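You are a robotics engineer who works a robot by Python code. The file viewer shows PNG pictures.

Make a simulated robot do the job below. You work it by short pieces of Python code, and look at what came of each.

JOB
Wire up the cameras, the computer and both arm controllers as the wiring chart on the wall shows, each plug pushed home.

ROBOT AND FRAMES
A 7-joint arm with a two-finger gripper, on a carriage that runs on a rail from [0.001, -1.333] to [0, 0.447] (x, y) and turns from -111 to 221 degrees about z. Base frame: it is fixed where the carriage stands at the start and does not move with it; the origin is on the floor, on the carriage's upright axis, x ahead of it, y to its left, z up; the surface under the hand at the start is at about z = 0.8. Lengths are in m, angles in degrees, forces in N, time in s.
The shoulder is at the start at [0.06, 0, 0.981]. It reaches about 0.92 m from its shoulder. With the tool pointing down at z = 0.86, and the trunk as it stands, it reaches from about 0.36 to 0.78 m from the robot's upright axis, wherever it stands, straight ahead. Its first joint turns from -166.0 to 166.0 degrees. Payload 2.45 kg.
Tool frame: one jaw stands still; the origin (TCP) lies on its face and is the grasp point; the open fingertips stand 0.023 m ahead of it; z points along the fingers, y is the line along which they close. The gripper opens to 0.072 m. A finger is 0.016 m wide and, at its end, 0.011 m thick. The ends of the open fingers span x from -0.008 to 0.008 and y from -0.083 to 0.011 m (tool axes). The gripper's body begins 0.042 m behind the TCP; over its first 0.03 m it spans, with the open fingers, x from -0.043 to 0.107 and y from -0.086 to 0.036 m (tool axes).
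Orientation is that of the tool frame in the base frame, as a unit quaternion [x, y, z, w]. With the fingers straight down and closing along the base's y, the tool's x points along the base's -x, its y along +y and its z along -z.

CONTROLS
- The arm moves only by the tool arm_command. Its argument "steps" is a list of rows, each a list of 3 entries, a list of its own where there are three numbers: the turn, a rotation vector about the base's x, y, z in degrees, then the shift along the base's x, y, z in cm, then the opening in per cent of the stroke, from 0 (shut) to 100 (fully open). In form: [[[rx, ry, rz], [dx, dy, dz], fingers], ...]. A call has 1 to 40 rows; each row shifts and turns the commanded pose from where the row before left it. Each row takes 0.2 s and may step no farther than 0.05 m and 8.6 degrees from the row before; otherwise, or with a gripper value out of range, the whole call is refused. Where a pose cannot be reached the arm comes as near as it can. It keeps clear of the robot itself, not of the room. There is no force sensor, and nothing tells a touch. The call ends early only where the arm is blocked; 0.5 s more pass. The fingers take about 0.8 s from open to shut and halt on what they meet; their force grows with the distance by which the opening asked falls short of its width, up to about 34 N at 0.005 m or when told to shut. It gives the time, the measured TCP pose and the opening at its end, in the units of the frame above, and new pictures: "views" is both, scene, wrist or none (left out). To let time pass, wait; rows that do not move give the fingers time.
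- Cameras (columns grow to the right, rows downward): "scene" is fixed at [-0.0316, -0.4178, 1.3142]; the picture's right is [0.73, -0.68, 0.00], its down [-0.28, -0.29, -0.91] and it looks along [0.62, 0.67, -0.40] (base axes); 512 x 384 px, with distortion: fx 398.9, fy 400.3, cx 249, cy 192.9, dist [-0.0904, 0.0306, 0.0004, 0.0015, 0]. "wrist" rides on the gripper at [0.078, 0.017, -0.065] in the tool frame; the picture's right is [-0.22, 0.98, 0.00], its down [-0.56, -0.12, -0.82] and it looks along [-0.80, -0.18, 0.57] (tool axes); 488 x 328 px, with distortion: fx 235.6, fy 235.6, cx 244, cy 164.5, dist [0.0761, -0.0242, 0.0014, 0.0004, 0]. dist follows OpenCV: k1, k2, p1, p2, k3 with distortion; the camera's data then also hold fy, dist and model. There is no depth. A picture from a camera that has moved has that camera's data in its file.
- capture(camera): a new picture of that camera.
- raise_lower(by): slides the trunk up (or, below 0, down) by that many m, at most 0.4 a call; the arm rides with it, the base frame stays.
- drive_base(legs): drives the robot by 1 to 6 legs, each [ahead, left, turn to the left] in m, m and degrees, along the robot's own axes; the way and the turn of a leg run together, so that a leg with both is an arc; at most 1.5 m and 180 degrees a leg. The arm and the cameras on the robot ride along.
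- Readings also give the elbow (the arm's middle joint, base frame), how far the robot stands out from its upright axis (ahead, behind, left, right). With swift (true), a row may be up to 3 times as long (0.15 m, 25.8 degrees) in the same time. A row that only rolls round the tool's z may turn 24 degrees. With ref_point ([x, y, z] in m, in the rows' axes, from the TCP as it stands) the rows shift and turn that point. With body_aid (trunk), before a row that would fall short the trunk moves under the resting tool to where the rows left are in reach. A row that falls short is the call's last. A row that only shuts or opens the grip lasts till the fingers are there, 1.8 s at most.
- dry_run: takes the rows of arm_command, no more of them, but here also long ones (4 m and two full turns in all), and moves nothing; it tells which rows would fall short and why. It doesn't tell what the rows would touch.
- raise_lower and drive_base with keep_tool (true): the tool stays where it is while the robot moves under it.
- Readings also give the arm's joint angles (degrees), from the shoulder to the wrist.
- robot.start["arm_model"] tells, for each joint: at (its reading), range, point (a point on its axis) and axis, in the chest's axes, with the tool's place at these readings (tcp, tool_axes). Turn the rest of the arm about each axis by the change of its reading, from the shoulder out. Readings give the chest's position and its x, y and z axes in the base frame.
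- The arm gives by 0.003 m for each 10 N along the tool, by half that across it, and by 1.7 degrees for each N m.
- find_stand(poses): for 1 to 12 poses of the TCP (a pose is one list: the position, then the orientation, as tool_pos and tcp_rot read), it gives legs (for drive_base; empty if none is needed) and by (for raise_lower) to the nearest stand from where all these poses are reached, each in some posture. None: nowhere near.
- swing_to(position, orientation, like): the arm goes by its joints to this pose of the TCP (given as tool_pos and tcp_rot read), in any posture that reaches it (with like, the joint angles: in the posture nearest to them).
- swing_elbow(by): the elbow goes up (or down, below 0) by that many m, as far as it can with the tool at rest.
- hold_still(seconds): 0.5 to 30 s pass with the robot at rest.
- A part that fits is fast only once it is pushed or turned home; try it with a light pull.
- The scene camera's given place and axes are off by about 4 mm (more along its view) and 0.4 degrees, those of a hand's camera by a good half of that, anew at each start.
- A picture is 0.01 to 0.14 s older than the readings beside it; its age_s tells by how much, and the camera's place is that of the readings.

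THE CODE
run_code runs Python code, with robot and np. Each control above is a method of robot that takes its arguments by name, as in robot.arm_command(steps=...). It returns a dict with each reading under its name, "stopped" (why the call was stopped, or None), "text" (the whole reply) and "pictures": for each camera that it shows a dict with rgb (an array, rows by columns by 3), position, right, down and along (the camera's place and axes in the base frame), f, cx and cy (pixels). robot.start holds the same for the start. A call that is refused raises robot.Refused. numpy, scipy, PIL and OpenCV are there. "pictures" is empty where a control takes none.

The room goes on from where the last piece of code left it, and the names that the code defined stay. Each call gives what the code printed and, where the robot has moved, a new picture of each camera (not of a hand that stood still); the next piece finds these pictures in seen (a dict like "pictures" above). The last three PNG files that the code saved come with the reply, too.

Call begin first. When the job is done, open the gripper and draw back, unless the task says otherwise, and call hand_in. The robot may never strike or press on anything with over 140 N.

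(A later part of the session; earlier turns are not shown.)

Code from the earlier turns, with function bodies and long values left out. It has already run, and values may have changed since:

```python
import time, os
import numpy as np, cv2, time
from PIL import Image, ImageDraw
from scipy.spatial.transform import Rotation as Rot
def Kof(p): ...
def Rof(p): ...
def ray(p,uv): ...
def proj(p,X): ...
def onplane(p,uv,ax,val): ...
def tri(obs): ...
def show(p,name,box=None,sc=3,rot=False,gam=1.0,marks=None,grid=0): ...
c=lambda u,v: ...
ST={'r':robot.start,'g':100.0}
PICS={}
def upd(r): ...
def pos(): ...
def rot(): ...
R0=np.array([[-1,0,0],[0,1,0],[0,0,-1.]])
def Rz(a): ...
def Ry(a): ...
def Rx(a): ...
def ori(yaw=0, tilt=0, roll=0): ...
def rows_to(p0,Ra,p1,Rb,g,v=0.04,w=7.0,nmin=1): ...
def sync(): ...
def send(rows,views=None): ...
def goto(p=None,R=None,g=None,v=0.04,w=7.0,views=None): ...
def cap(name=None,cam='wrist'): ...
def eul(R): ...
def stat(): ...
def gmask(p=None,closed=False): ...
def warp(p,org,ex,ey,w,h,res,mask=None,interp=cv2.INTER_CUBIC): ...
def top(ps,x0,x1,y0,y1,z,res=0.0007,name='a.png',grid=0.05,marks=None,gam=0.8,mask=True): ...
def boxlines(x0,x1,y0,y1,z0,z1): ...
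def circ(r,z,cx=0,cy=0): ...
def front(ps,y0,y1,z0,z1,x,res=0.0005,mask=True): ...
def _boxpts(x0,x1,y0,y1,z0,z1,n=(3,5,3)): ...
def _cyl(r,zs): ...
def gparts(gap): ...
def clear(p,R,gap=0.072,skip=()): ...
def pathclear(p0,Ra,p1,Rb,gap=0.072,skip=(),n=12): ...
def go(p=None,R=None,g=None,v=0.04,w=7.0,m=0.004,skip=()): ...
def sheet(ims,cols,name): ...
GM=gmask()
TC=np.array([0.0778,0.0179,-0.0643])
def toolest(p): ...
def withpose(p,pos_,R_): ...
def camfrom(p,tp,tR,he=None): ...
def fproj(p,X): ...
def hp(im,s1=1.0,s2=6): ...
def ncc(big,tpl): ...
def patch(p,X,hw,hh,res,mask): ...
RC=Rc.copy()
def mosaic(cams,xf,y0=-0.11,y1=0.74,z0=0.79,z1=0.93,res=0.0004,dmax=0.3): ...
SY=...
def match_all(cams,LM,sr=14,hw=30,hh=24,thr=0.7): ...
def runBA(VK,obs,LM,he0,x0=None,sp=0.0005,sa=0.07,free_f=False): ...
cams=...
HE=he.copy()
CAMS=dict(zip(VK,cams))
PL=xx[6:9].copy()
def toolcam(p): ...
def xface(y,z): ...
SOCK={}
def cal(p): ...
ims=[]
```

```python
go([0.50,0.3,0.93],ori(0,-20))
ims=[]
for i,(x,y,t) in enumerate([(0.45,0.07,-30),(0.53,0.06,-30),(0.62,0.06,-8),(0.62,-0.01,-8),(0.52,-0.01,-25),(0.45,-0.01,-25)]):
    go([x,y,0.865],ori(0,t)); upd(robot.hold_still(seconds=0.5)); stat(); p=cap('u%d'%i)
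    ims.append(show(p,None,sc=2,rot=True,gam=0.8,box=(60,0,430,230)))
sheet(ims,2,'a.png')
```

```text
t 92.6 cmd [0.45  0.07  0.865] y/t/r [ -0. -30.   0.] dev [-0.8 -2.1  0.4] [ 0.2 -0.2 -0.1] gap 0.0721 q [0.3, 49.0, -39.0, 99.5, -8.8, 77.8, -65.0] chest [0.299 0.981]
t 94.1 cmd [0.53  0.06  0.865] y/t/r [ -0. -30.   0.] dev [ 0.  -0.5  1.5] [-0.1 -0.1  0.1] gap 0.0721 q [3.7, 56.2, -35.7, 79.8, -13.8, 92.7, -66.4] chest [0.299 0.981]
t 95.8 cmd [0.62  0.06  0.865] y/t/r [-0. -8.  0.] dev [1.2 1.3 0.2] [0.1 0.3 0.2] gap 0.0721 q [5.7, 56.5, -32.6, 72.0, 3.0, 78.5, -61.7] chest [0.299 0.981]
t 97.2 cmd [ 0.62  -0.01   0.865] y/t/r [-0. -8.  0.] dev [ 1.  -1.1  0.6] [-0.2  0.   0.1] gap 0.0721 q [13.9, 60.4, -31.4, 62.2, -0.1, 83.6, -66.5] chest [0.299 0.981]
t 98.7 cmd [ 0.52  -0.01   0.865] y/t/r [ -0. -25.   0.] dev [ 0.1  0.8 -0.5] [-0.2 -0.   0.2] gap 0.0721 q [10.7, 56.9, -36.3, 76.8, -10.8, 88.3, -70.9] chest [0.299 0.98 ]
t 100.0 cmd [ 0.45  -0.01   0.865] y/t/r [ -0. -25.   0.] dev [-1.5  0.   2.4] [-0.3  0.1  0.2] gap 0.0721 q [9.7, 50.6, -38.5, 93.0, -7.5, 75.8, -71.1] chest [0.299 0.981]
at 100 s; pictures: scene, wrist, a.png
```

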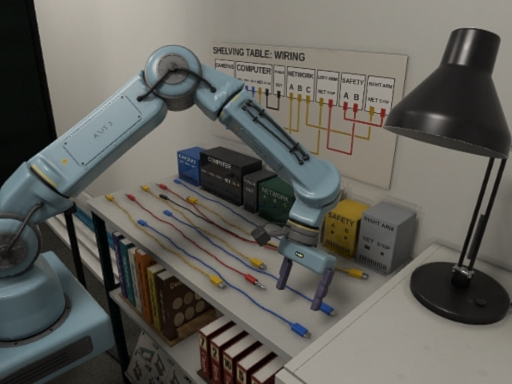

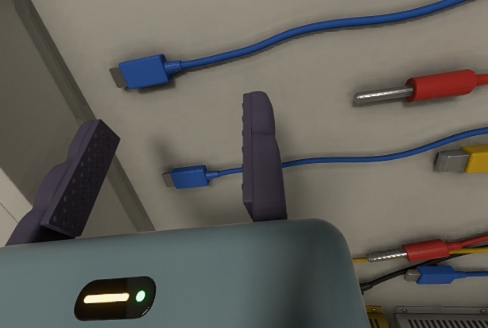

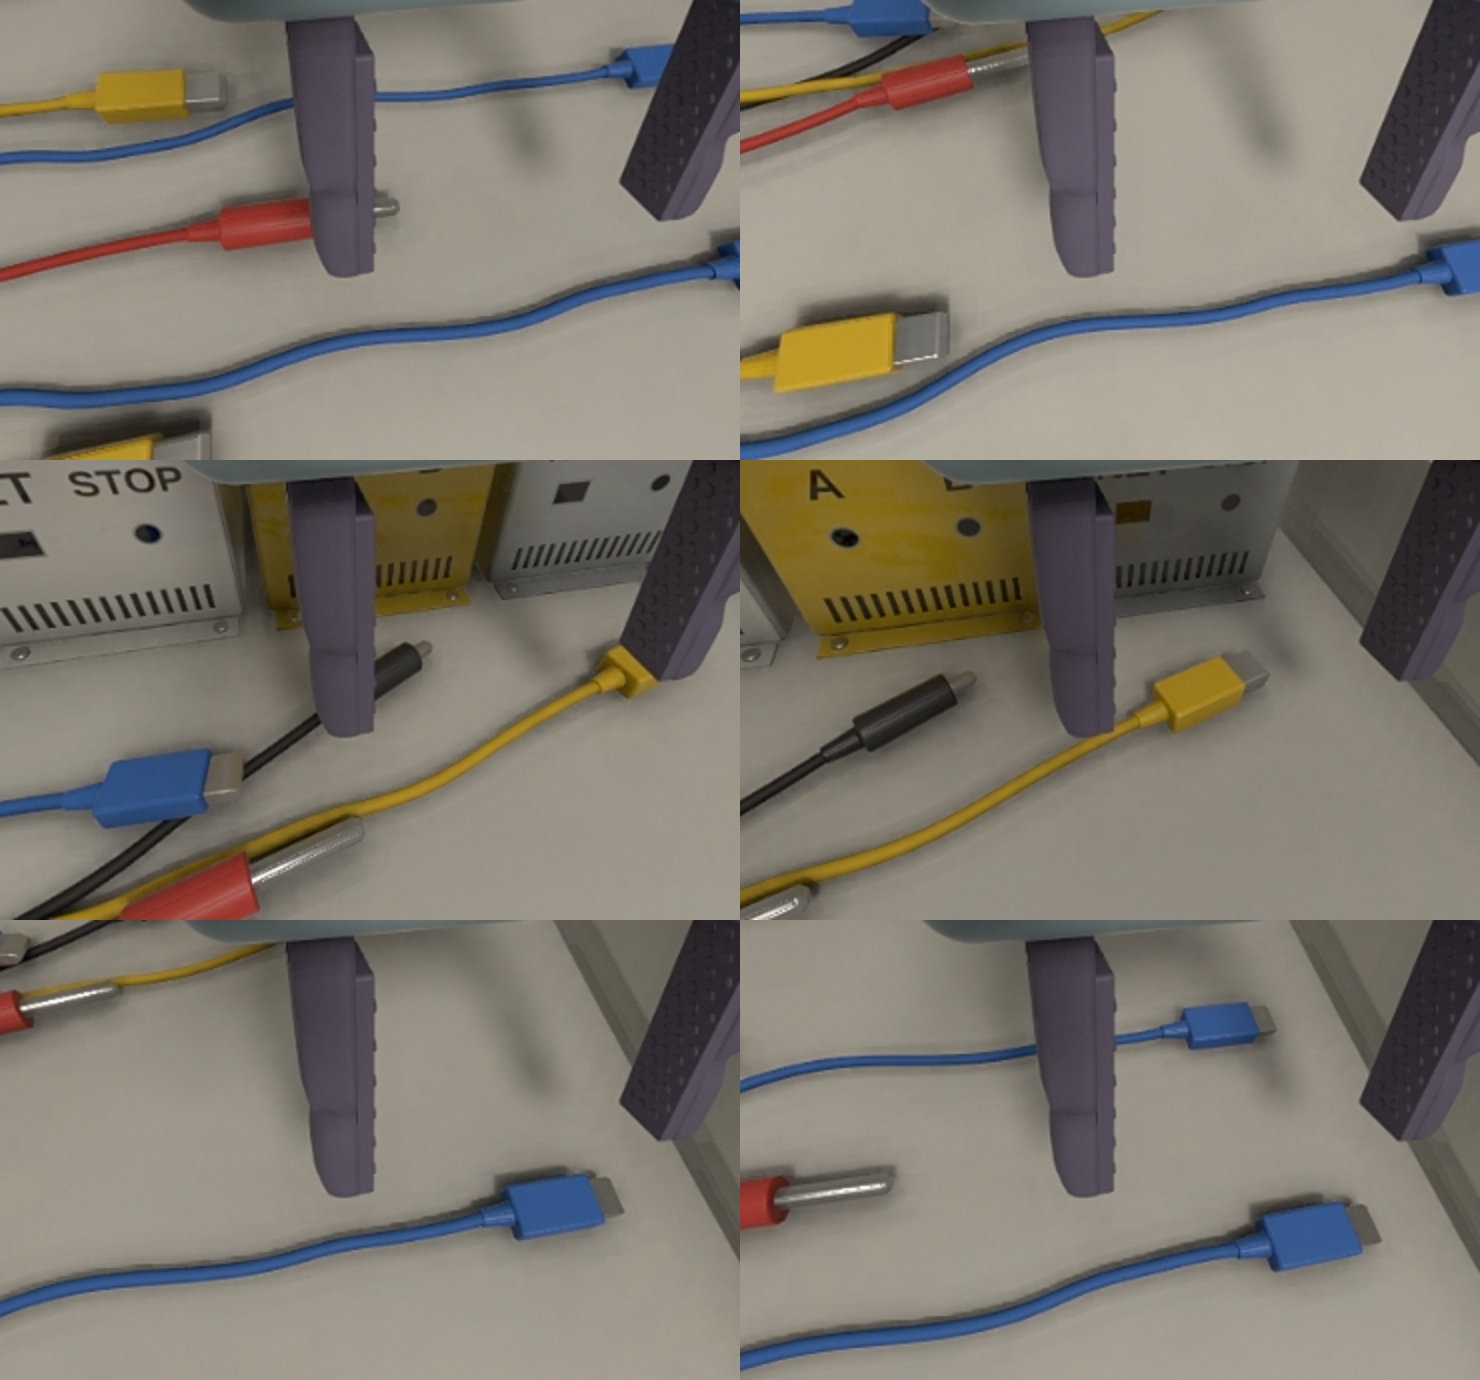

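```python
lib7=r'''
from scipy.spatial import ConvexHull
from scipy.optimize import least_squares
from scipy.ndimage import map_coordinates
DN=['L','W','H','r','tl','tw','th','bl','b0','b1']
def _dirs():
    o=[]
    for a in np.radians([0,30,60,90]):
        for b in np.radians([0,30,60]): o.append([np.cos(a)*np.cos(b),np.sin(a)*np.cos(b),np.sin(b)])
    return np.array(o+[[0,0,1.]])
_D=_dirs();_S=np.array([[a,b,c] for a in(-1,1) for b in(-1,1) for c in(-1,1)],float)
def rbox(x0,x1,w,h,r):
    hf=np.array([(x1-x0)/2,w/2,h/2])
    return ((_S[:,None,:]*((hf-r)+r*_D)[None]).reshape(-1,3))+[(x0+x1)/2,0,0]
_T=np.linspace(0,2*np.pi,32,endpoint=False)
def lathe(prof): return np.vstack([np.c_[0*_T+x,r*np.cos(_T),r*np.sin(_T)] for x,r in prof])
def prims(kind,d):
    L,W,H,r,tl,tw,th,bl,b0,b1=d
    if kind in('J','D'):
        body=lathe([(0,W/2-r),(-0.3*r,W/2-0.3*r),(-r,W/2),(-L+r,W/2),(-L+0.3*r,W/2-0.3*r),(-L,W/2-r)])
        c=0.0012
        tip=lathe([(0,tw/2),(tl-1.5*c,tw/2),(tl,tw/2-c)])
    else:
        body=rbox(-L,0,W,H,r);tip=rbox(0,tl,tw,th,0.0005)
    return [body,tip,lathe([(-L,b0),(-L-bl,b1)])]
def Rp(e): return Rot.from_euler('ZYX',[e[0],-e[1],e[2]],degrees=True).as_matrix()   # yaw, pitch (nose up), roll
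def Ep(R):
    e=Rot.from_matrix(R).as_euler('ZYX',degrees=True);return np.array([e[0],-e[1],e[2]])
def raycut(o,X,V,eps=0.0003):
    # True where the segment from o to X passes through the convex hull of V
    E=ConvexHull(V).equations;a=E[:,:3]@o+E[:,3];b=(X-o)@E[:,:3].T
    with np.errstate(divide='ignore',invalid='ignore'): t=-a/b
    t0=np.where(b<0,t,-np.inf).max(1);t1=np.where(b>0,t,np.inf).min(1)
    return (t0<t1)&(t0<1-eps/np.linalg.norm(X-o,axis=1))&(t1>0)
def fingers_tool(gap,pad=0.0006):
    f=np.array([[x,y,z] for x in(-.008-pad,.008+pad) for y,z in((.0016-pad,.0228+pad),(.012+pad,.0228+pad),(.0016-pad,-.045),(.017,-.045),(.0145,0.005))])
    m=np.array([[x,-gap-y,z] for x in(-.008-pad,.008+pad) for y,z in((-pad,.0228+pad),(.011+pad,.0228+pad),(-pad,-.045),(.02,-.045),(.0145,0.005))])
    return [f,m,_boxpts(-.027,.027,-.087,.037,-.063,-.041,(2,2,2))]
def labim(p):
    if 'lab' not in p:
        l=cv2.cvtColor(p['rgb'].astype(np.float32)/255,cv2.COLOR_RGB2Lab);p['lab']=l
    return p['lab']
def contour(kind,d,X0,R,p,step=1.5,use=(0,1,2)):
    P=[v@R.T+X0 for v in prims(kind,d)];o=p['position'];out=[]
    tR=Rof(p)@(RC@Rot.from_rotvec(HE[3:]).as_matrix()).T;tp=o-tR@(TC+HE[:3])
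    occ=[v@tR.T+tp for v in fingers_tool(p.get('gap',0.0721))]
    U=[fproj(p,v) for v in P];HU=[ConvexHull(u) for u in U]
    cab=lathe([(-d[0]-d[7],0.0025),(-d[0]-d[7]-0.006,0.003)])@R.T+X0
    for k in use:
        u=U[k];h=HU[k].vertices;i=h;j=np.roll(h,-1);ln=np.linalg.norm(u[j]-u[i],axis=1);cs=np.r_[0,np.cumsum(ln)]
        s=np.arange(0.3,cs[-1],step);e=np.searchsorted(cs,s,side='right')-1;t=(s-cs[e])/ln[e]
        i,j=i[e],j[e];X=P[k][i]*(1-t[:,None])+P[k][j]*t[:,None];uv=fproj(p,X)
        tg=(u[j]-u[i])/ln[e][:,None];n=np.c_[tg[:,1],-tg[:,0]]
        ok=(uv[:,0]>4)&(uv[:,0]<483)&(uv[:,1]>4)&(uv[:,1]<323)
        for V in occ+[cab]: ok&=~raycut(o,X,V)
        inside=lambda m,mg:(uv@HU[m].equations[:,:2].T+HU[m].equations[:,2]).max(1)<mg
        if k==0: ok&=~inside(2,1.5)&~raycut(o,X,P[1],-0.001)
        if k==1: ok&=~inside(0,1.5)
        if k==2: ok&=~inside(0,1.5)&(np.abs(n@(lambda a:a/np.linalg.norm(a))(fproj(p,X0)-fproj(p,X0-R[:,0]*0.01)))<0.5)
        out.append((k,i[ok],j[ok],t[ok],uv[ok],n[ok]))
    return out
COL={'C':np.array([0.15,0.15,-1.]),'A':np.array([0.15,0.15,-1.]),'N':np.array([0.,0,1.]),'J':np.array([0.,0.85,0.5]),'D':np.array([-1.,0,0])}
def edgesearch(kind,p,k,uv,n,rng):
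    lab=labim(p);s=np.arange(-rng-0.5,rng+0.51,0.25);tg=np.c_[-n[:,1],n[:,0]]
    pr=0
    for a in(-0.7,0,0.7):
        Q=uv[:,None]+s[None,:,None]*n[:,None]+a*tg[:,None]
        pr=pr+np.stack([map_coordinates(lab[...,c],[Q[...,1],Q[...,0]],order=3,mode='nearest') for c in range(3)],-1)/3
    g=(pr[:,:-4]-pr[:,4:]);ss=s[2:-2]
    if k==1: sc=np.linalg.norm(g,axis=2);thr=3
    elif kind=='D': sc=-g[...,0]+0.5*np.linalg.norm(g[...,1:],axis=2);thr=2.5
    else:
        c=COL[kind].copy();c[0]=0;ch=np.maximum(g@c,0);sc=np.sqrt(ch*np.sqrt(ch**2+(2*g[...,0])**2));thr=2.5
    sc2=sc*np.exp(-ss**2/(2*(rng*1.0)**2));b=sc2.argmax(1);ar=np.arange(len(b))
    for _ in range(2):
        bb=np.clip(b,1,len(ss)-2);b=bb+np.stack([sc[ar,bb-1],sc[ar,bb],sc[ar,bb+1]],1).argmax(1)-1
    ok=(b>0)&(b<len(ss)-1);bb=np.clip(b,1,len(ss)-2);y0,y1,y2=sc[ar,bb-1],sc[ar,bb],sc[ar,bb+1]
    off=ss[bb]+0.25*np.clip((y0-y2)/(2*(y0-2*y1+y2)-1e-9),-1,1)
    return off,ok&(y1>thr),np.minimum(y1/(3*thr),1)
def fit(kind,items,d0,free=(),rngs=(4,3,2,1.5),sv=0.0004,tipw=0.5,verbose=True,use=(0,1,2)):
    """items: list of dict(X,e,views,sig(6: m,m,m,deg,deg,deg in plug axes))"""
    d=np.array(d0,float);fi=[DN.index(n) for n in free];nf=len(fi)
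    offs=[];n=nf
    for it in items: offs.append(n);n+=6+(3*len(it['views']) if len(it['views'])>1 else 0)
    x=np.zeros(n)
    def get(x):
        dd=d.copy();dd[fi]+=x[:nf]*1e-3;o=[]
        for it,a in zip(items,offs):
            Ra=Rp(it['e']);X=it['X']+Ra@x[a:a+3]*1e-3;R=Ra@Rp(x[a+3:a+6])
            sh=x[a+6:a+6+3*len(it['views'])].reshape(-1,3)*1e-3 if len(it['views'])>1 else np.zeros((1,3))
            o.append((X,R,sh))
        return dd,o
    for rng in rngs:
        dd,o=get(x);M=[]
        for a,(it,(X,R,sh)) in enumerate(zip(items,o)):
            for b,p in enumerate(it['views']):
                for k,i,j,t,uv,nn in contour(kind,dd,X+sh[b],R,p,use=use):
                    if len(i)==0: continue
                    off,ok,w=edgesearch(kind,p,k,uv,nn,rng)
                    if ok.any(): M.append((a,b,k,i[ok],j[ok],t[ok],(uv+off[:,None]*nn)[ok],nn[ok],w[ok]*(tipw if k==1 else 1)))
        def f(x):
            dd,o=get(x);P=prims(kind,dd);r=[]
            for a,b,k,i,j,t,uv,nn,w in M:
                X,R,sh=o[a];Q=(P[k][i]*(1-t[:,None])+P[k][j]*t[:,None])@R.T+X+sh[b]
                e=((fproj(items[a]['views'][b],Q)-uv)*nn).sum(1)/0.35
                sc=max(1,rng/1.5);r.append(w*sc*np.sign(e)*np.sqrt(np.log1p((e/sc)**2)))
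            ne=sum(map(len,r));r.append(x[:nf]/3)
            for it,a,(X,R,sh) in zip(items,offs,o):
                r.append(x[a:a+6]/(np.array(it['sig'])*[1e3,1e3,1e3,1,1,1])*2);r.append(sh.ravel()/sv*2)
            f.ne=ne;return np.concatenate(r)
        s=least_squares(f,x,max_nfev=15);x=s.x
    dd,o=get(x);res=[]
    sd=np.sqrt(np.diag(np.linalg.inv(s.jac.T@s.jac)))*2
    for it,a,(X,R,sh) in zip(items,offs,o): res.append(dict(X=X,R=R,e=Ep(R),sh=sh,views=it['views'],sd=sd[a:a+6],dx=x[a:a+6],kind=kind,d=dd))
    if verbose: print(kind,'n',f.ne,'rms %.2f'%np.sqrt(np.mean(s.fun[:f.ne]**2)),dict(zip(DN,np.round(dd*1e3,2).tolist())) if nf else '')
    return dd,res
def overlay(r,b=0,sc=5,half=(45,30),gam=0.7,rot=True,full=False):
    p=r['views'][b];X=r['X']+r['sh'][b];d=r['d'];c=fproj(p,X+r['R'][:,0]*(d[4]-d[0]-d[7])/2)
    box=np.round([c[0]-half[0],c[1]-half[1]]).astype(int);box=[box[0],box[1],box[0]+2*half[0],box[1]+2*half[1]]
    I=show(p,None,box=box,sc=sc,gam=gam);D=ImageDraw.Draw(I)
    for k,i,j,t,uv,n in contour(r['kind'],d,X,r['R'],p,step=1.5):
        for u,v in uv:
            x,y=(u-box[0]+.5)*sc,(v-box[1]+.5)*sc;D.rectangle([x-.6,y-.6,x+.6,y+.6],fill=(0,255,0) if k!=1 else (255,0,255))
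    return I.rotate(180) if rot else I
def sheet(ims,cols,name):
    w=max(i.size[0] for i in ims);h=max(i.size[1] for i in ims);rows=(len(ims)+cols-1)//cols
    S_=Image.new('RGB',(w*cols,h*rows))
    for i,I in enumerate(ims): S_.paste(I,((i%cols)*w,(i//cols)*h))
    S_.save(name)
def cal(p): return camfrom(p,*toolest(p))
'''
open('lib7.py','w').write(lib7); exec(lib7)
for k in PICS:
    if k[0] in 'tuo' : CAMS[k]=cal(PICS[k])
cl=[CAMS[k] for k in CAMS]
top(cl,0.37,0.70,0.44,0.76,0.806,res=0.0004,name='a.png',grid=0.02)
top(cl,0.37,0.70,-0.12,0.2,0.806,res=0.0004,name='b.png',grid=0.02)
```

```text
at 100 s; pictures: a.png, b.png
```

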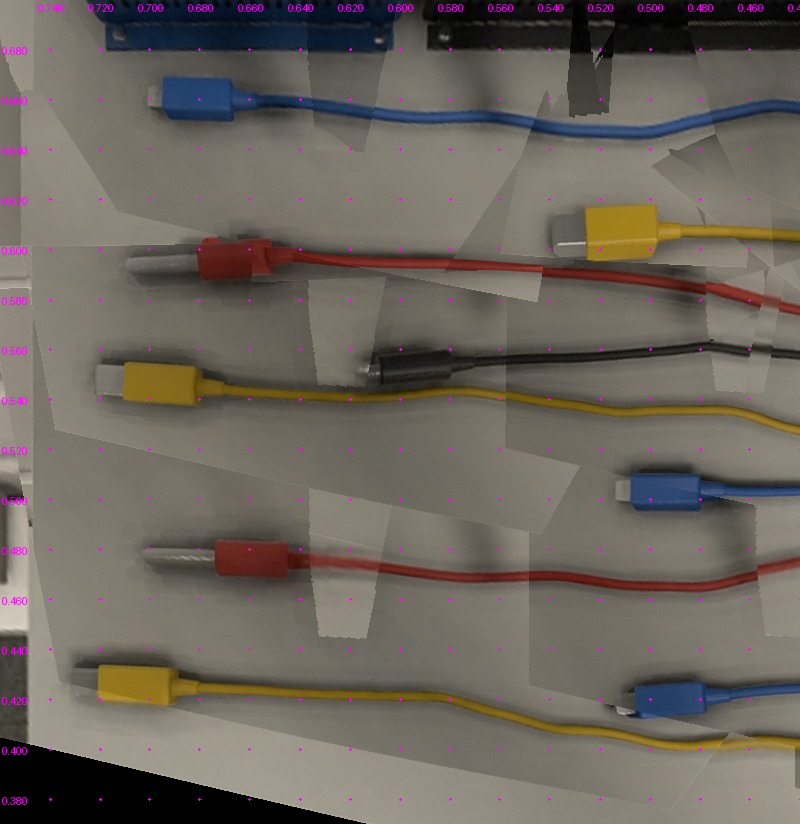

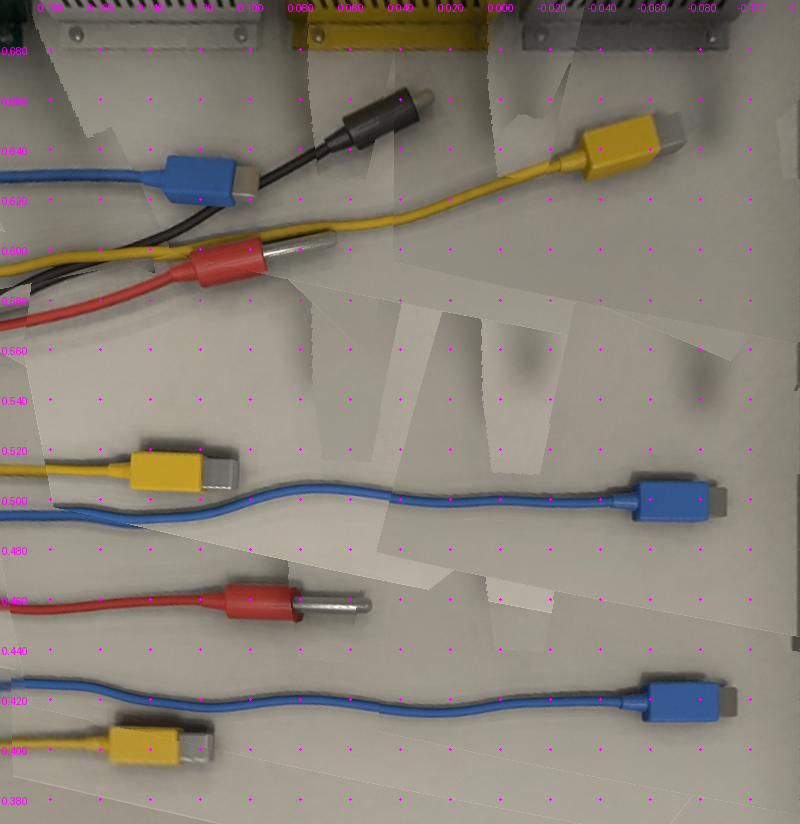

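```python
DIM={'C':np.array([28,13,8,1.2,7,8.3,2.6,10,3.2,2.6])*1e-3,'A':np.array([28,16,8,1.2,9,12,4.5,10,3.2,2.6])*1e-3,
     'N':np.array([28,15,12,1.2,13,11.7,8,10,3.2,2.6])*1e-3,'J':np.array([28,13,13,0.8,29,6.35,6.35,10,3.2,2.6])*1e-3,'D':np.array([28,11,11,0.8,8,5.5,5.5,10,3.2,2.6])*1e-3}
PL0={'B1C':('C',0.6605,0.695,88),'B2C':('C',0.5035,0.508,90),'B3C':('C',0.4195,0.506,93),
 'B1A':('A',0.627,0.106,-92),'B2A':('A',0.4995,-0.083,-90),'B3A':('A',0.4195,-0.0875,-90),
 'Y1L':('N',0.606,0.5255,92),'Y1R':('N',0.645,-0.062,-74),'Y2L':('N',0.5475,0.710,87),'Y2R':('N',0.511,0.119,-91),'Y3L':('N',0.427,0.720,88),'Y3R':('N',0.401,0.128,-91),
 'R1L':('J',0.595,0.680,91),'R1R':('J',0.598,0.094,-78),'R2L':('J',0.477,0.673,88),'R2R':('J',0.458,0.081,-91),
 'KL':('D',0.5525,0.608,96),'KR':('D',0.658,0.034,-62)}
def visible(p,X,dmax=0.2):
    if (X-p['position'])@p['along']<0.03 or np.linalg.norm(X-p['position'])>dmax: return False
    u,v=fproj(p,X)
    return 8<u<480 and 8<v<320 and GM[int(v),int(u)]>0
FIT={}
t0=time.time()
for kind in 'CANJD':
    items=[];names=[]
    for n,(k,x,y,yaw) in PL0.items():
        if k!=kind: continue
        X=np.array([x,y,0.80+DIM[k][2]/2]);c=X-Rp([yaw,0,0])[:,0]*0.014
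        vs=[p for p in CAMS.values() if visible(p,c)]
        vs.sort(key=lambda p:np.linalg.norm(c-p['position']));vs=vs[:4]
        items.append(dict(X=X,e=[yaw,0,0],views=vs,sig=[.003,.003,.002,5,4,4]));names.append(n)
    free=['L','W','H','tl','tw','th','bl','b0','b1'] if kind in 'CAN' else ['L','W','tl','tw','b0','b1']
    free=[f for f in free if f!='bl']
    dd,rs=fit(kind,items,DIM[kind],free)
    for n,r in zip(names,rs): FIT[n]=r;print(' ',n,len(r['views']),r['X'],np.round(r['e'],1),'sd',np.round(r['sd'],1))
print(time.time()-t0)
sheet([overlay(r,0,sc=3,half=(55,30)) for r in FIT.values()],4,'a.png')
```

```text
C n 593 rms 0.35 {'L': 27.49, 'W': 12.83, 'H': 7.61, 'r': 1.2, 'tl': 6.57, 'tw': 7.91, 'th': 2.72, 'bl': 10.0, 'b0': 3.68, 'b1': 2.52}
  B1C 4 [0.6626 0.6953 0.8039] [87.7 -0.3 -0.5] sd [0.3 0.5 0.5 0.6 0.6 2. ]
  B2C 1 [0.5048 0.5079 0.8033] [89.2 -0.7  0.5] sd [0.4 0.6 1.1 1.2 2.3 3.4]
  B3C 1 [0.4192 0.5056 0.8044] [94.4 -0.1 -0.4] sd [0.3 0.2 1.2 0.3 3.4 2.2]
A n 857 rms 0.39 {'L': 27.53, 'W': 15.61, 'H': 8.82, 'r': 1.2, 'tl': 8.17, 'tw': 11.73, 'th': 5.05, 'bl': 10.0, 'b0': 3.69, 'b1': 2.5}
  B1A 4 [0.6257 0.1048 0.8087] [-96.    4.9  -7.7] sd [0.2 0.3 0.4 0.3 0.4 1.1]
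  B2A 2 [ 0.4997 -0.0829  0.804 ] [-90.6  -0.3  -0.2] sd [0.5 0.4 0.7 0.3 0.9 1.4]
  B3A 1 [ 0.4193 -0.0862  0.8044] [-89.9  -0.2  -1. ] sd [0.7 0.1 1.  0.3 2.  1.5]
N n 1364 rms 0.40 {'L': 27.73, 'W': 14.73, 'H': 11.58, 'r': 1.2, 'tl': 11.28, 'tw': 11.49, 'th': 8.61, 'bl': 10.0, 'b0': 3.6, 'b1': 2.46}
  Y1L 4 [0.6057 0.526  0.806 ] [93.   0.2 -0.3] sd [0.2 0.3 0.4 0.3 0.4 0.9]
  Y1R 3 [ 0.6448 -0.0602  0.8059] [-74.9   0.2  -0.1] sd [0.5 0.4 0.5 0.4 0.6 0.9]
  Y2L 2 [0.5473 0.7081 0.8066] [86.1  1.5 -0.6] sd [0.4 0.4 0.6 0.3 1.7 0.8]
  Y2R 2 [0.5108 0.1179 0.8059] [-92.2  -0.8   0.6] sd [0.4 0.4 0.8 0.2 0.9 0.8]
  Y3L 1 [0.4267 0.7182 0.8061] [87.5 -0.6  0.7] sd [0.4 0.1 0.7 0.3 2.5 1.4]
  Y3R 0 [0.401 0.128 0.806] [-91.  -0.   0.] sd [3. 3. 2. 5. 4. 4.]
J n 881 rms 0.44 {'L': 27.96, 'W': 13.21, 'H': 13.0, 'r': 0.8, 'tl': 29.5, 'tw': 6.45, 'th': 6.35, 'bl': 10.0, 'b0': 3.5, 'b1': 2.5}
  R1L 2 [0.595  0.6796 0.8072] [93.  -0.1 -4. ] sd [0.5 0.5 0.9 0.7 1.3 3.2]
  R1R 2 [0.5982 0.0941 0.8074] [-78.4   1.6  -0.3] sd [0.4 0.4 0.6 0.8 1.3 3.8]
  R2L 1 [0.4768 0.6729 0.806 ] [88.4  0.3  0.4] sd [0.3 0.4 1.1 0.6 1.8 3.8]
  R2R 2 [0.4584 0.0813 0.8061] [-91.6  -0.3   0.3] sd [0.4 0.4 0.9 0.4 1.3 3.5]
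D n 490 rms 0.36 {'L': 27.96, 'W': 11.69, 'H': 11.0, 'r': 0.8, 'tl': 8.77, 'tw': 5.46, 'th': 5.5, 'bl': 10.0, 'b0': 3.55, 'b1': 2.53}
  KL 2 [0.5529 0.6071 0.8025] [95.8  3.7 -0. ] sd [0.8 0.4 1.4 0.6 2.9 3.9]
  KR 4 [0.6588 0.0353 0.8063] [-63.5   0.   -0.2] sd [0.4 0.6 0.7 0.9 0.9 3.7]
94.36352396011353
Traceback (most recent call last):
  File "code21", line 28, in <module>
    sheet([overlay(r,0,sc=3,half=(55,30)) for r in FIT.values()],4,'a.png')
           ~~~~~~~^^^^^^^^^^^^^^^^^^^^^^^
IndexError: list index out of range
at 100 s; pictures: none, as the robot has not moved
```

```python
sheet([overlay(r,0,sc=3,half=(55,28)) for r in FIT.values() if r['views']],4,'a.png')
print(os.cpu_count())
```

```text
2
at 100 s; pictures: a.png
```

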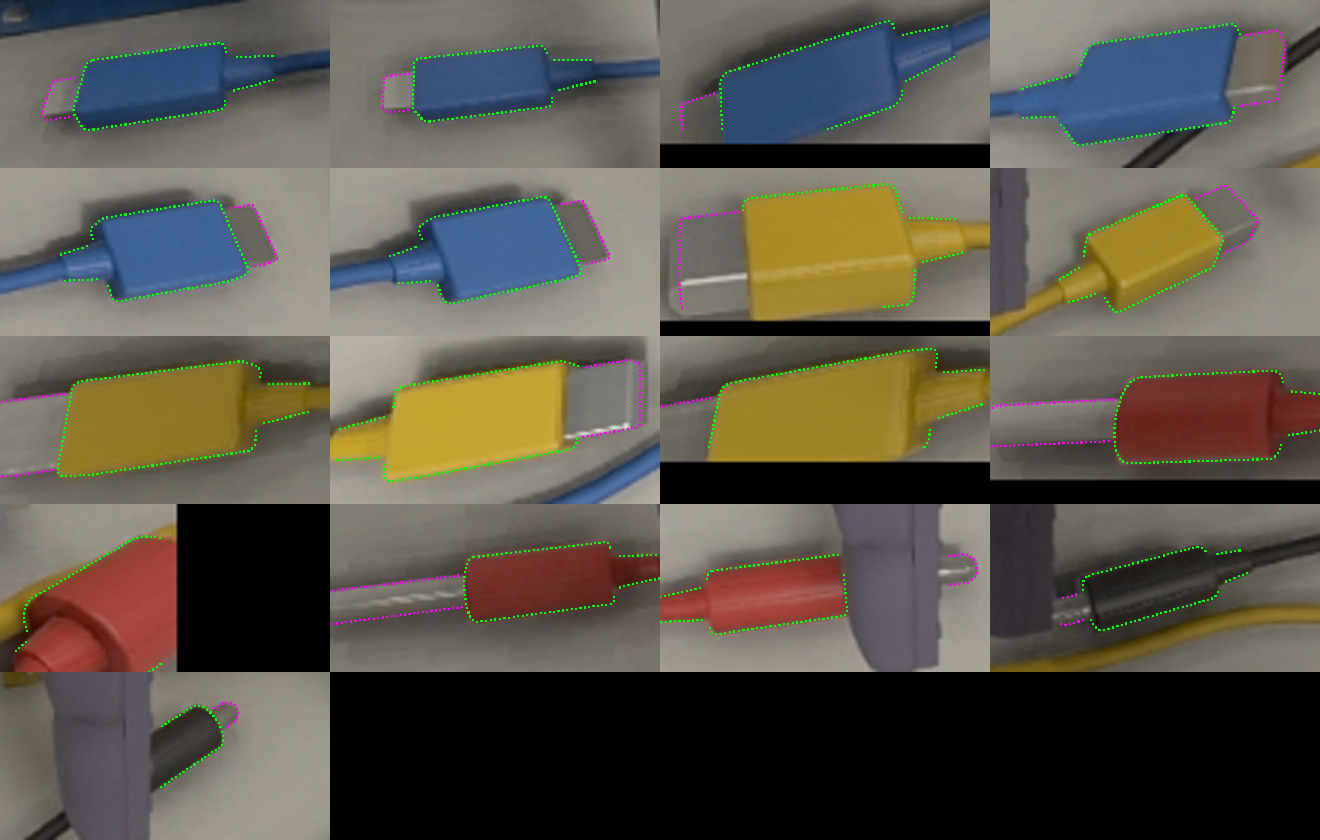

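```python
DIM={'C':np.array([27.7,12.9,7.8,1.4,6.6,8.2,2.6,10,3.6,2.5])*1e-3,'A':np.array([27.7,15.8,8.9,1.4,8.2,11.9,4.8,10,3.6,2.5])*1e-3,
     'N':np.array([27.8,14.9,11.8,1.4,12.0,11.6,8.3,10,3.6,2.5])*1e-3,'J':np.array([28,13.2,13.2,0.8,29.5,6.4,6.4,10,3.55,2.5])*1e-3,'D':np.array([28,11.8,11.8,0.8,8.8,5.5,5.5,10,3.55,2.5])*1e-3}
go([0.45,0.05,1.0],ori(0,0))
go([0.42,0.05,1.18],ori(-43,0));upd(robot.hold_still(seconds=0.5));stat()
p=cap('s3','scene')
Ls=[np.array([[-.043,0,-.042],[-.043,0,-.072],[.107,0,-.072],[.107,0,-.042],[-.043,0,-.042]]),np.array([[-.008,0,-.042],[-.008,0,.023],[.008,0,.023],[.008,0,-.042]])]
c=proj(p,p['tp'])
show(p,'a.png',box=(c[0]-80,c[1]-120,c[0]+50,c[1]+25),sc=6,gam=0.7,marks=[proj(p,l@p['tR'].T+p['tp']) for l in Ls])
```

```text
t 103.5 cmd [0.42 0.05 1.18] y/t/r [-43.   0.   0.] dev [ 1.2 -1.   1. ] [ 0.   0.4 -0.1] gap 0.0721 q [-6.7, 16.0, -54.2, 87.7, -18.0, 100.1, -35.7] chest [0.3   0.982]
at 103 s; pictures: scene, wrist, a.png
```

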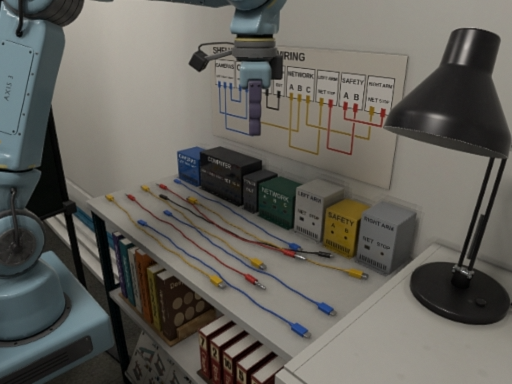

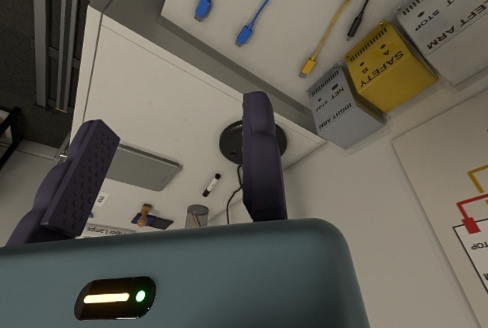

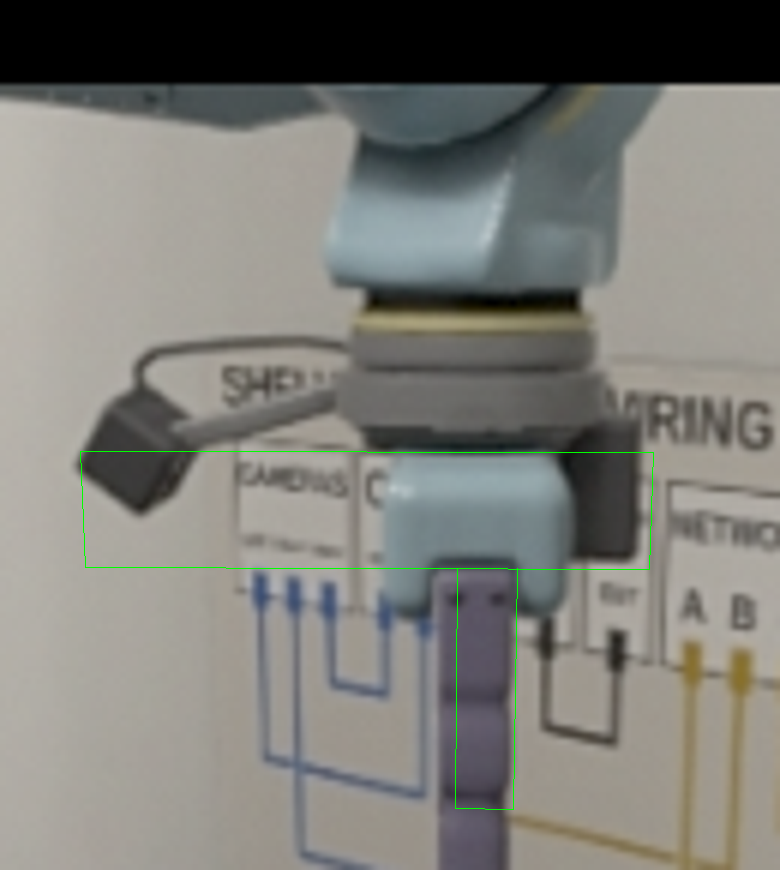

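```python
lib8=r'''
def gparts(gap):
    return {'finger':np.vstack([_boxpts(-.008,.008,0,.012,-.042,.023,(2,2,6)),_boxpts(-.008,.008,-gap-.012,-gap,-.042,.023,(2,2,6))]),
     'body':_boxpts(-.023,.023,-.086,.036,-.075,-.042,(3,9,3)),'motor':_boxpts(-.043,-.022,-.06,.03,-.085,-.045,(2,7,4)),'flange':_cyl(.037,[-.075,-.09,-.1,-.12]),
     'wrist':np.vstack([_cyl(.048,[-.125]),_cyl(.065,[-.16,-.19,-.22])]),
     'cam':_boxpts(.072,.107,0,.036,-.09,-.054,(3,3,3))}
XF=0.696
ENV={'shelf':(0.36,0.82,-0.135,0.76,0.7,0.80),'wall':(0.80,1,-1,1.5,0,2),
 'cam':(0.6955,0.8,0.598,0.725,0.7,0.897),'comp':(0.6957,0.8,0.387,0.592,0.7,0.926),'pow':(0.696,0.8,0.188,0.38,0.7,0.901),
 'la':(0.6962,0.8,0.093,0.183,0.7,0.926),'saf':(0.6963,0.8,-0.003,0.087,0.7,0.901),'ra':(0.6965,0.8,-0.1,-0.009,0.7,0.926),
 'desk':(0.1,0.82,-1,-0.122,0.5,0.868),'lampbase':(0.55,0.75,-0.36,-0.17,0.8,0.9),'lamp':(0.4,0.8,-0.4,-0.17,1.0,1.4)}
def snap(name=None,wait=0.5):
    if wait: upd(robot.hold_still(seconds=wait))
    p=cap(name);p['gap']=ST['r']['finger_gap'];ST['p']=p;return p
def handcam(p): return camfrom(p,np.zeros(3),R0)
def rel(d=(0,0,0),dR=None,v=0.04,w=7.0,g=None):
    return goto(ST['cp']+np.array(d),ST['cR'] if dR is None else dR@ST['cR'],g,v,w)
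def occmask(p,held=None):
    m=np.full((328,488),255,np.uint8);q=camfrom(p,np.zeros(3),np.eye(3))
    for V in fingers_tool(p.get('gap',0.0721),0.001)[:2]:
        cv2.fillConvexPoly(m,cv2.convexHull(np.round(fproj(q,V)).astype(np.int32)),0)
    cv2.fillPoly(m,[np.array([[0,242],[240,217],[330,213],[352,232],[376,328],[0,328]])],0)
    if held is not None:
        q=handcam(p)
        for V in prims(held['kind'],held['d']):
            cv2.fillConvexPoly(m,cv2.convexHull(np.round(fproj(q,V@held['R'].T+held['X'])).astype(np.int32)),0)
    return cv2.erode(m,np.ones((3,3),np.uint8))
RRES=0.0003;RY1=0.74;RZ1=0.93
def buildref(cams):
    global REF,REFP
    o=mosaic(cams,XF,res=RRES,y1=RY1,z1=RZ1);REF=hp(o,1.0,8);REFP=[]
    rows=[(0.8635,SOCK[k][1]+dy) for k in SOCK for dy in ((-0.010,0,0.010) if k not in('A','B','C','SA','SB') else (0,))]
    rows+=[(0.8449,SOCK[k][1]) for k in SOCK]
    for ya,yb,z in [(0.703,0.62,0.882),(0.538,0.442,0.912),(0.367,0.338,0.887),(0.295,0.212,0.882),(0.167,0.110,0.911),(0.072,0.012,0.887),(-0.026,-0.084,0.911)]:
        rows+=[(z,y) for y in np.linspace(ya,yb,int((ya-yb)/0.011)+1)]
    for ya,yb in [(0.712,0.611),(0.308,0.198),(0.168,0.107),(0.072,0.011),(-0.024,-0.085)]:
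        rows+=[(0.8165,y) for y in np.linspace(ya,yb,int((ya-yb)/0.014)+1)]
    for z,y in rows:
        u=int(round((RY1-y)/RRES));v=int(round((RZ1-z)/RRES));y=RY1-u*RRES;z=RZ1-v*RRES
        REFP.append((np.array([xface(y,z),y,z]),REF[v-20:v+21,u-20:u+21].copy()))
def localize(p,held=None,verbose=True):
    tp0,tR0=toolest(p);tp,tR=tp0,tR0;m=occmask(p,held);x=np.zeros(6)
    for sr in (7,3):
        q=camfrom(p,tp,tR);Xs=[];U=[];Wt=[]
        for X,tpl in REFP:
            dv=X-q['position'];d=np.linalg.norm(dv);ql=abs(dv[0])/d**2
            if ql<3.0 or dv@q['along']<0.5*d: continue
            im,ok,_=patch(q,X,20+sr+6,20+sr+6,RRES,m)
            if not ok[sr+3:-sr-3,sr+3:-sr-3].all(): continue
            mx,du,dv_=ncc(hp(im,1.0,8)[6:-6,6:-6],tpl)
            if mx>0.75: Xs.append(X);U.append(fproj(q,X+np.array([0,-du*RRES,-dv_*RRES])));Wt.append(1 if X[2]>0.85 else 0.6)
        if len(Xs)<3:
            print('localize: only',len(Xs));return tp,tR,0
        Xs=np.array(Xs);U=np.array(U);Wt=np.array(Wt)
        def f(x):
            q=camfrom(p,tp0+x[:3]*1e-3,Rot.from_rotvec(x[3:]*1e-3).as_matrix()@tR0)
            e=((fproj(q,Xs)-U)*Wt[:,None]).ravel()/0.15
            return np.r_[np.sign(e)*np.sqrt(2*np.log1p(e*e/2)),x[:3]/0.7,x[3:]/1.5]
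        s=least_squares(f,x);x=s.x;tp=tp0+x[:3]*1e-3;tR=Rot.from_rotvec(x[3:]*1e-3).as_matrix()@tR0
    if verbose: print('  loc n',len(Xs),'rms %.2f'%(0.15*s.fun[:-6].std()),'d',np.round(x[:3],1),np.round(np.degrees(x[3:]*1e-3),2))
    return tp,tR,len(Xs)
def grasp_pose(X,R,kind,tilt=23,gx=0.019,side=0.001,zlow=0.8008,roll=0):
    d=DIM[kind];e=Ep(R);Rt=ori(e[0],tilt,roll)
    G=X-R[:,0]*gx+Rt[:,1]*(d[1]/2+side)
    low=min((G+Rt@np.array([0.008,y,0]))[2] for y in (0,-d[1]-0.002))
    s=(low-zlow)/(-Rt[2,2])          # tip lies this far beyond the plug's axis
    return G-Rt[:,2]*(0.023-s),Rt
def fit1(kind,X,e,p,sig,rngs=(4,2.5,1.5),**k):
    return fit(kind,[dict(X=np.array(X),e=list(e),views=[p],sig=sig)],DIM[kind],rngs=rngs,**k)[1][0]
def opening(kind,extra=0.006): return (DIM[kind][1]+extra)/0.00072
'''
open('lib8.py','w').write(lib8); exec(lib8)
buildref([CAMS['f%d'%i] for i in range(15)])
for k in ['f1','f8','t0','u2','u3']:
    tp,tR,n=localize(PICS[k]);
PLUG={n:dict(X=r['X'].copy(),R=r['R'].copy(),kind=r['kind']) for n,r in FIT.items()}
P_=PLUG['Y1R'];gp,gR=grasp_pose(P_['X'],P_['R'],'N');print(gp,eul(gR),clear(gp,gR,0.022)[:4])
go([0.55,0.03,0.98],ori(-60,15),g=opening('N'))
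go(gp+[0,0,0.03],gR);p=snap();stat()
r=fit1('N',P_['X'],Ep(P_['R']),cal(p),[.002,.002,.0005,3,1,1]);print(r['X'],r['e'],r['dx'])
overlay(r,sc=6,half=(60,50)).save('a.png')
```

```text
loc n 28 rms 0.05 d [0.3 0.1 0.1] [-0.05  0.02  0.03]
  loc n 21 rms 0.04 d [0.9 0.3 0.3] [ 0.    0.01 -0.04]
  loc n 13 rms 0.07 d [-0.2  0.   0.3] [0.03 0.03 0.04]
  loc n 17 rms 0.07 d [ 1.  -0.9  0.2] [-0.03  0.02  0.09]
  loc n 15 rms 0.06 d [0.9 0.  0.6] [ 0.04 -0.01  0.08]
[ 0.6459 -0.0317  0.8251] [-74.8783  23.       0.    ] [(0.0008, 'finger', 'shelf'), (0.0146, 'body', 'ra'), (0.0159, 'motor', 'ra'), (0.0202, 'body', 'saf')]
t 107.3 cmd [ 0.6459 -0.0317  0.8551] y/t/r [-74.9  23.   -0. ] dev [-0.4 -1.2 -0.6] [0.  0.1 0.3] gap 0.0204 q [-0.8, 64.3, -52.9, 75.4, 29.0, 51.0, 10.0] chest [0.3   0.981]
N n 123 rms 0.50 
[ 0.645  -0.0608  0.8059] [-74.5801   0.4449  -0.2682] [ 0.6085  0.006   0.0251  0.2977  0.2032 -0.1537]
at 107 s; pictures: scene, wrist, a.png
```

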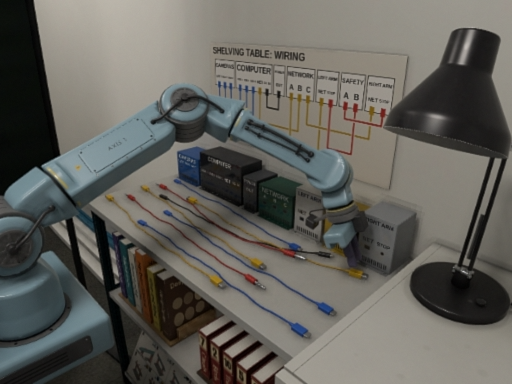

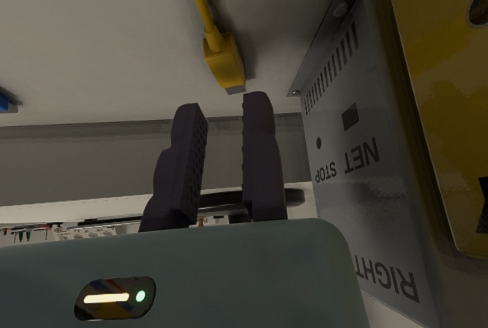

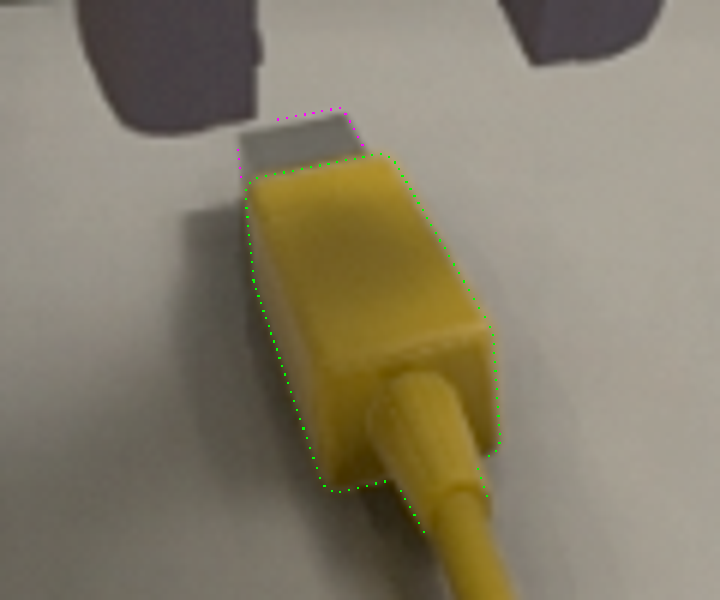

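```python
DIM['N'][4]=0.0108
lib9=r'''
TL={'C':0.007,'A':0.009,'N':0.013,'J':0.030,'D':0.0095}
def fine(tp_des,R_des,p,v=0.01,est=None):
    tp,tR=toolest(p) if est is None else est
    return rel(tp_des-tp,R_des@tR.T,v=v,w=3)
def tohand(X,R,tp,tR):
    Hh=tR@R0.T;return Hh.T@(X-tp),Hh.T@R
def toworld(h,tp,tR):
    Hh=tR@R0.T;return tp+Hh@h['X'],Hh@h['R']
def fithand(p,h,sig,tag='',rngs=(3,2,1.5)):
    r=fit1(h['kind'],h['X'],Ep(h['R']),handcam(p),sig,rngs=rngs,verbose=False,tipw=0.3)
    print('  hand',tag,'X',np.round(r['X']*1e3,2),'e',np.round(r['e'],2),'dx',np.round(r['dx'],2),'gap',p['gap'])
    return r
'''
open('lib9.py','w').write(lib9); exec(lib9)
gp,gR=grasp_pose(r['X'],r['R'],'N',zlow=0.8012)
fine(gp,gR,p,v=0.006);p=snap();stat();tp,tR=toolest(p);print('err',(tp-gp)*1e3)
Xh,Rh=tohand(r['X'],r['R'],tp,tR);h0=dict(X=Xh,R=Rh,kind='N')
h1=fithand(p,h0,[.001,.001,.0007,1,.5,.5],'open')
overlay(h1,sc=6,half=(60,50)).save('a.png')
```

```text
t 109.1 cmd [ 0.6465 -0.0311  0.8256] y/t/r [-74.8  23.1   0. ] dev [-1.7 -1.1 -0.1] [0.1 0.1 0.2] gap 0.0204 q [-0.4, 66.6, -51.4, 75.5, 31.0, 48.0, 10.8] chest [0.3   0.981]
err [-0.0974  0.0754  0.5938]
  hand open X [ 17.38  -8.75 -28.52] e [  0.65 -22.47   0.09] dx [-0.36 -0.41  0.75  0.54  0.06  0.1 ] gap 0.0204
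at 109 s; pictures: scene, wrist, a.png
```

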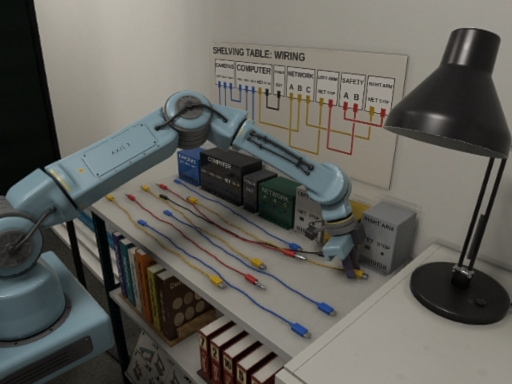

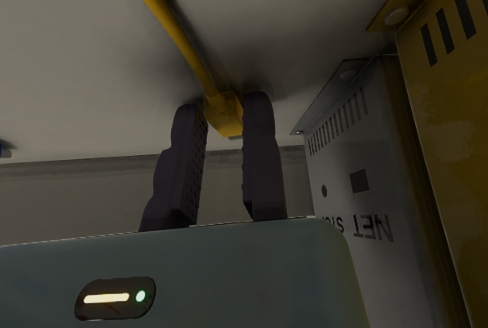

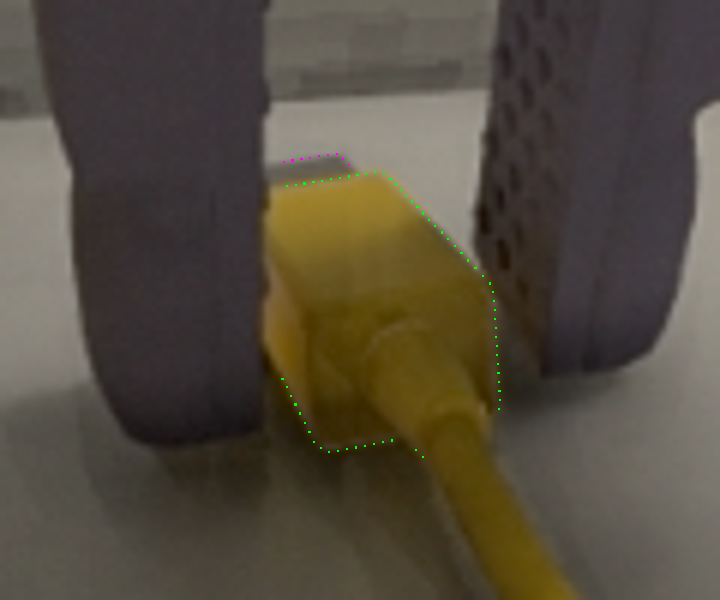

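```python
goto(g=0);p=snap();stat()
h=dict(h1);h['X']=h1['X']+[0,0.002,0]
h2=fithand(p,h,[.0005,.002,.0005,1,1,.5],'closed')
rel([0,0,0.03],v=0.01);p=snap();stat()
h3=fithand(p,h2,[.0005,.001,.0005,1,1,.5],'lifted')
sheet([overlay(h2,sc=6,half=(50,45)),overlay(h3,sc=6,half=(50,45))],2,'a.png')
```

```text
t 110.4 cmd [ 0.6465 -0.0311  0.8256] y/t/r [-74.8  23.1   0. ] dev [-1.7 -1.1  0.1] [ 0.  -0.   0.2] gap 0.0135 q [-0.4, 66.6, -51.4, 75.5, 31.0, 48.0, 10.8] chest [0.3   0.981]
  hand closed X [ 17.34  -5.68 -28.63] e [  0.45 -22.81   0.07] dx [ 0.02  1.07 -0.11 -0.19 -0.34  0.06] gap 0.0135
t 112.1 cmd [ 0.6465 -0.0311  0.8556] y/t/r [-74.8  23.1   0. ] dev [-0.   0.4  1.1] [0.1 0.1 0.1] gap 0.0135 q [-1.3, 64.4, -53.7, 75.3, 29.3, 51.8, 9.6] chest [0.299 0.98 ]
  hand lifted X [ 17.48  -5.91 -28.64] e [ -0.34 -23.32  -0.15] dx [ 0.13 -0.24  0.04 -0.72 -0.51  0.08] gap 0.0135
at 112 s; pictures: scene, wrist, a.png
```

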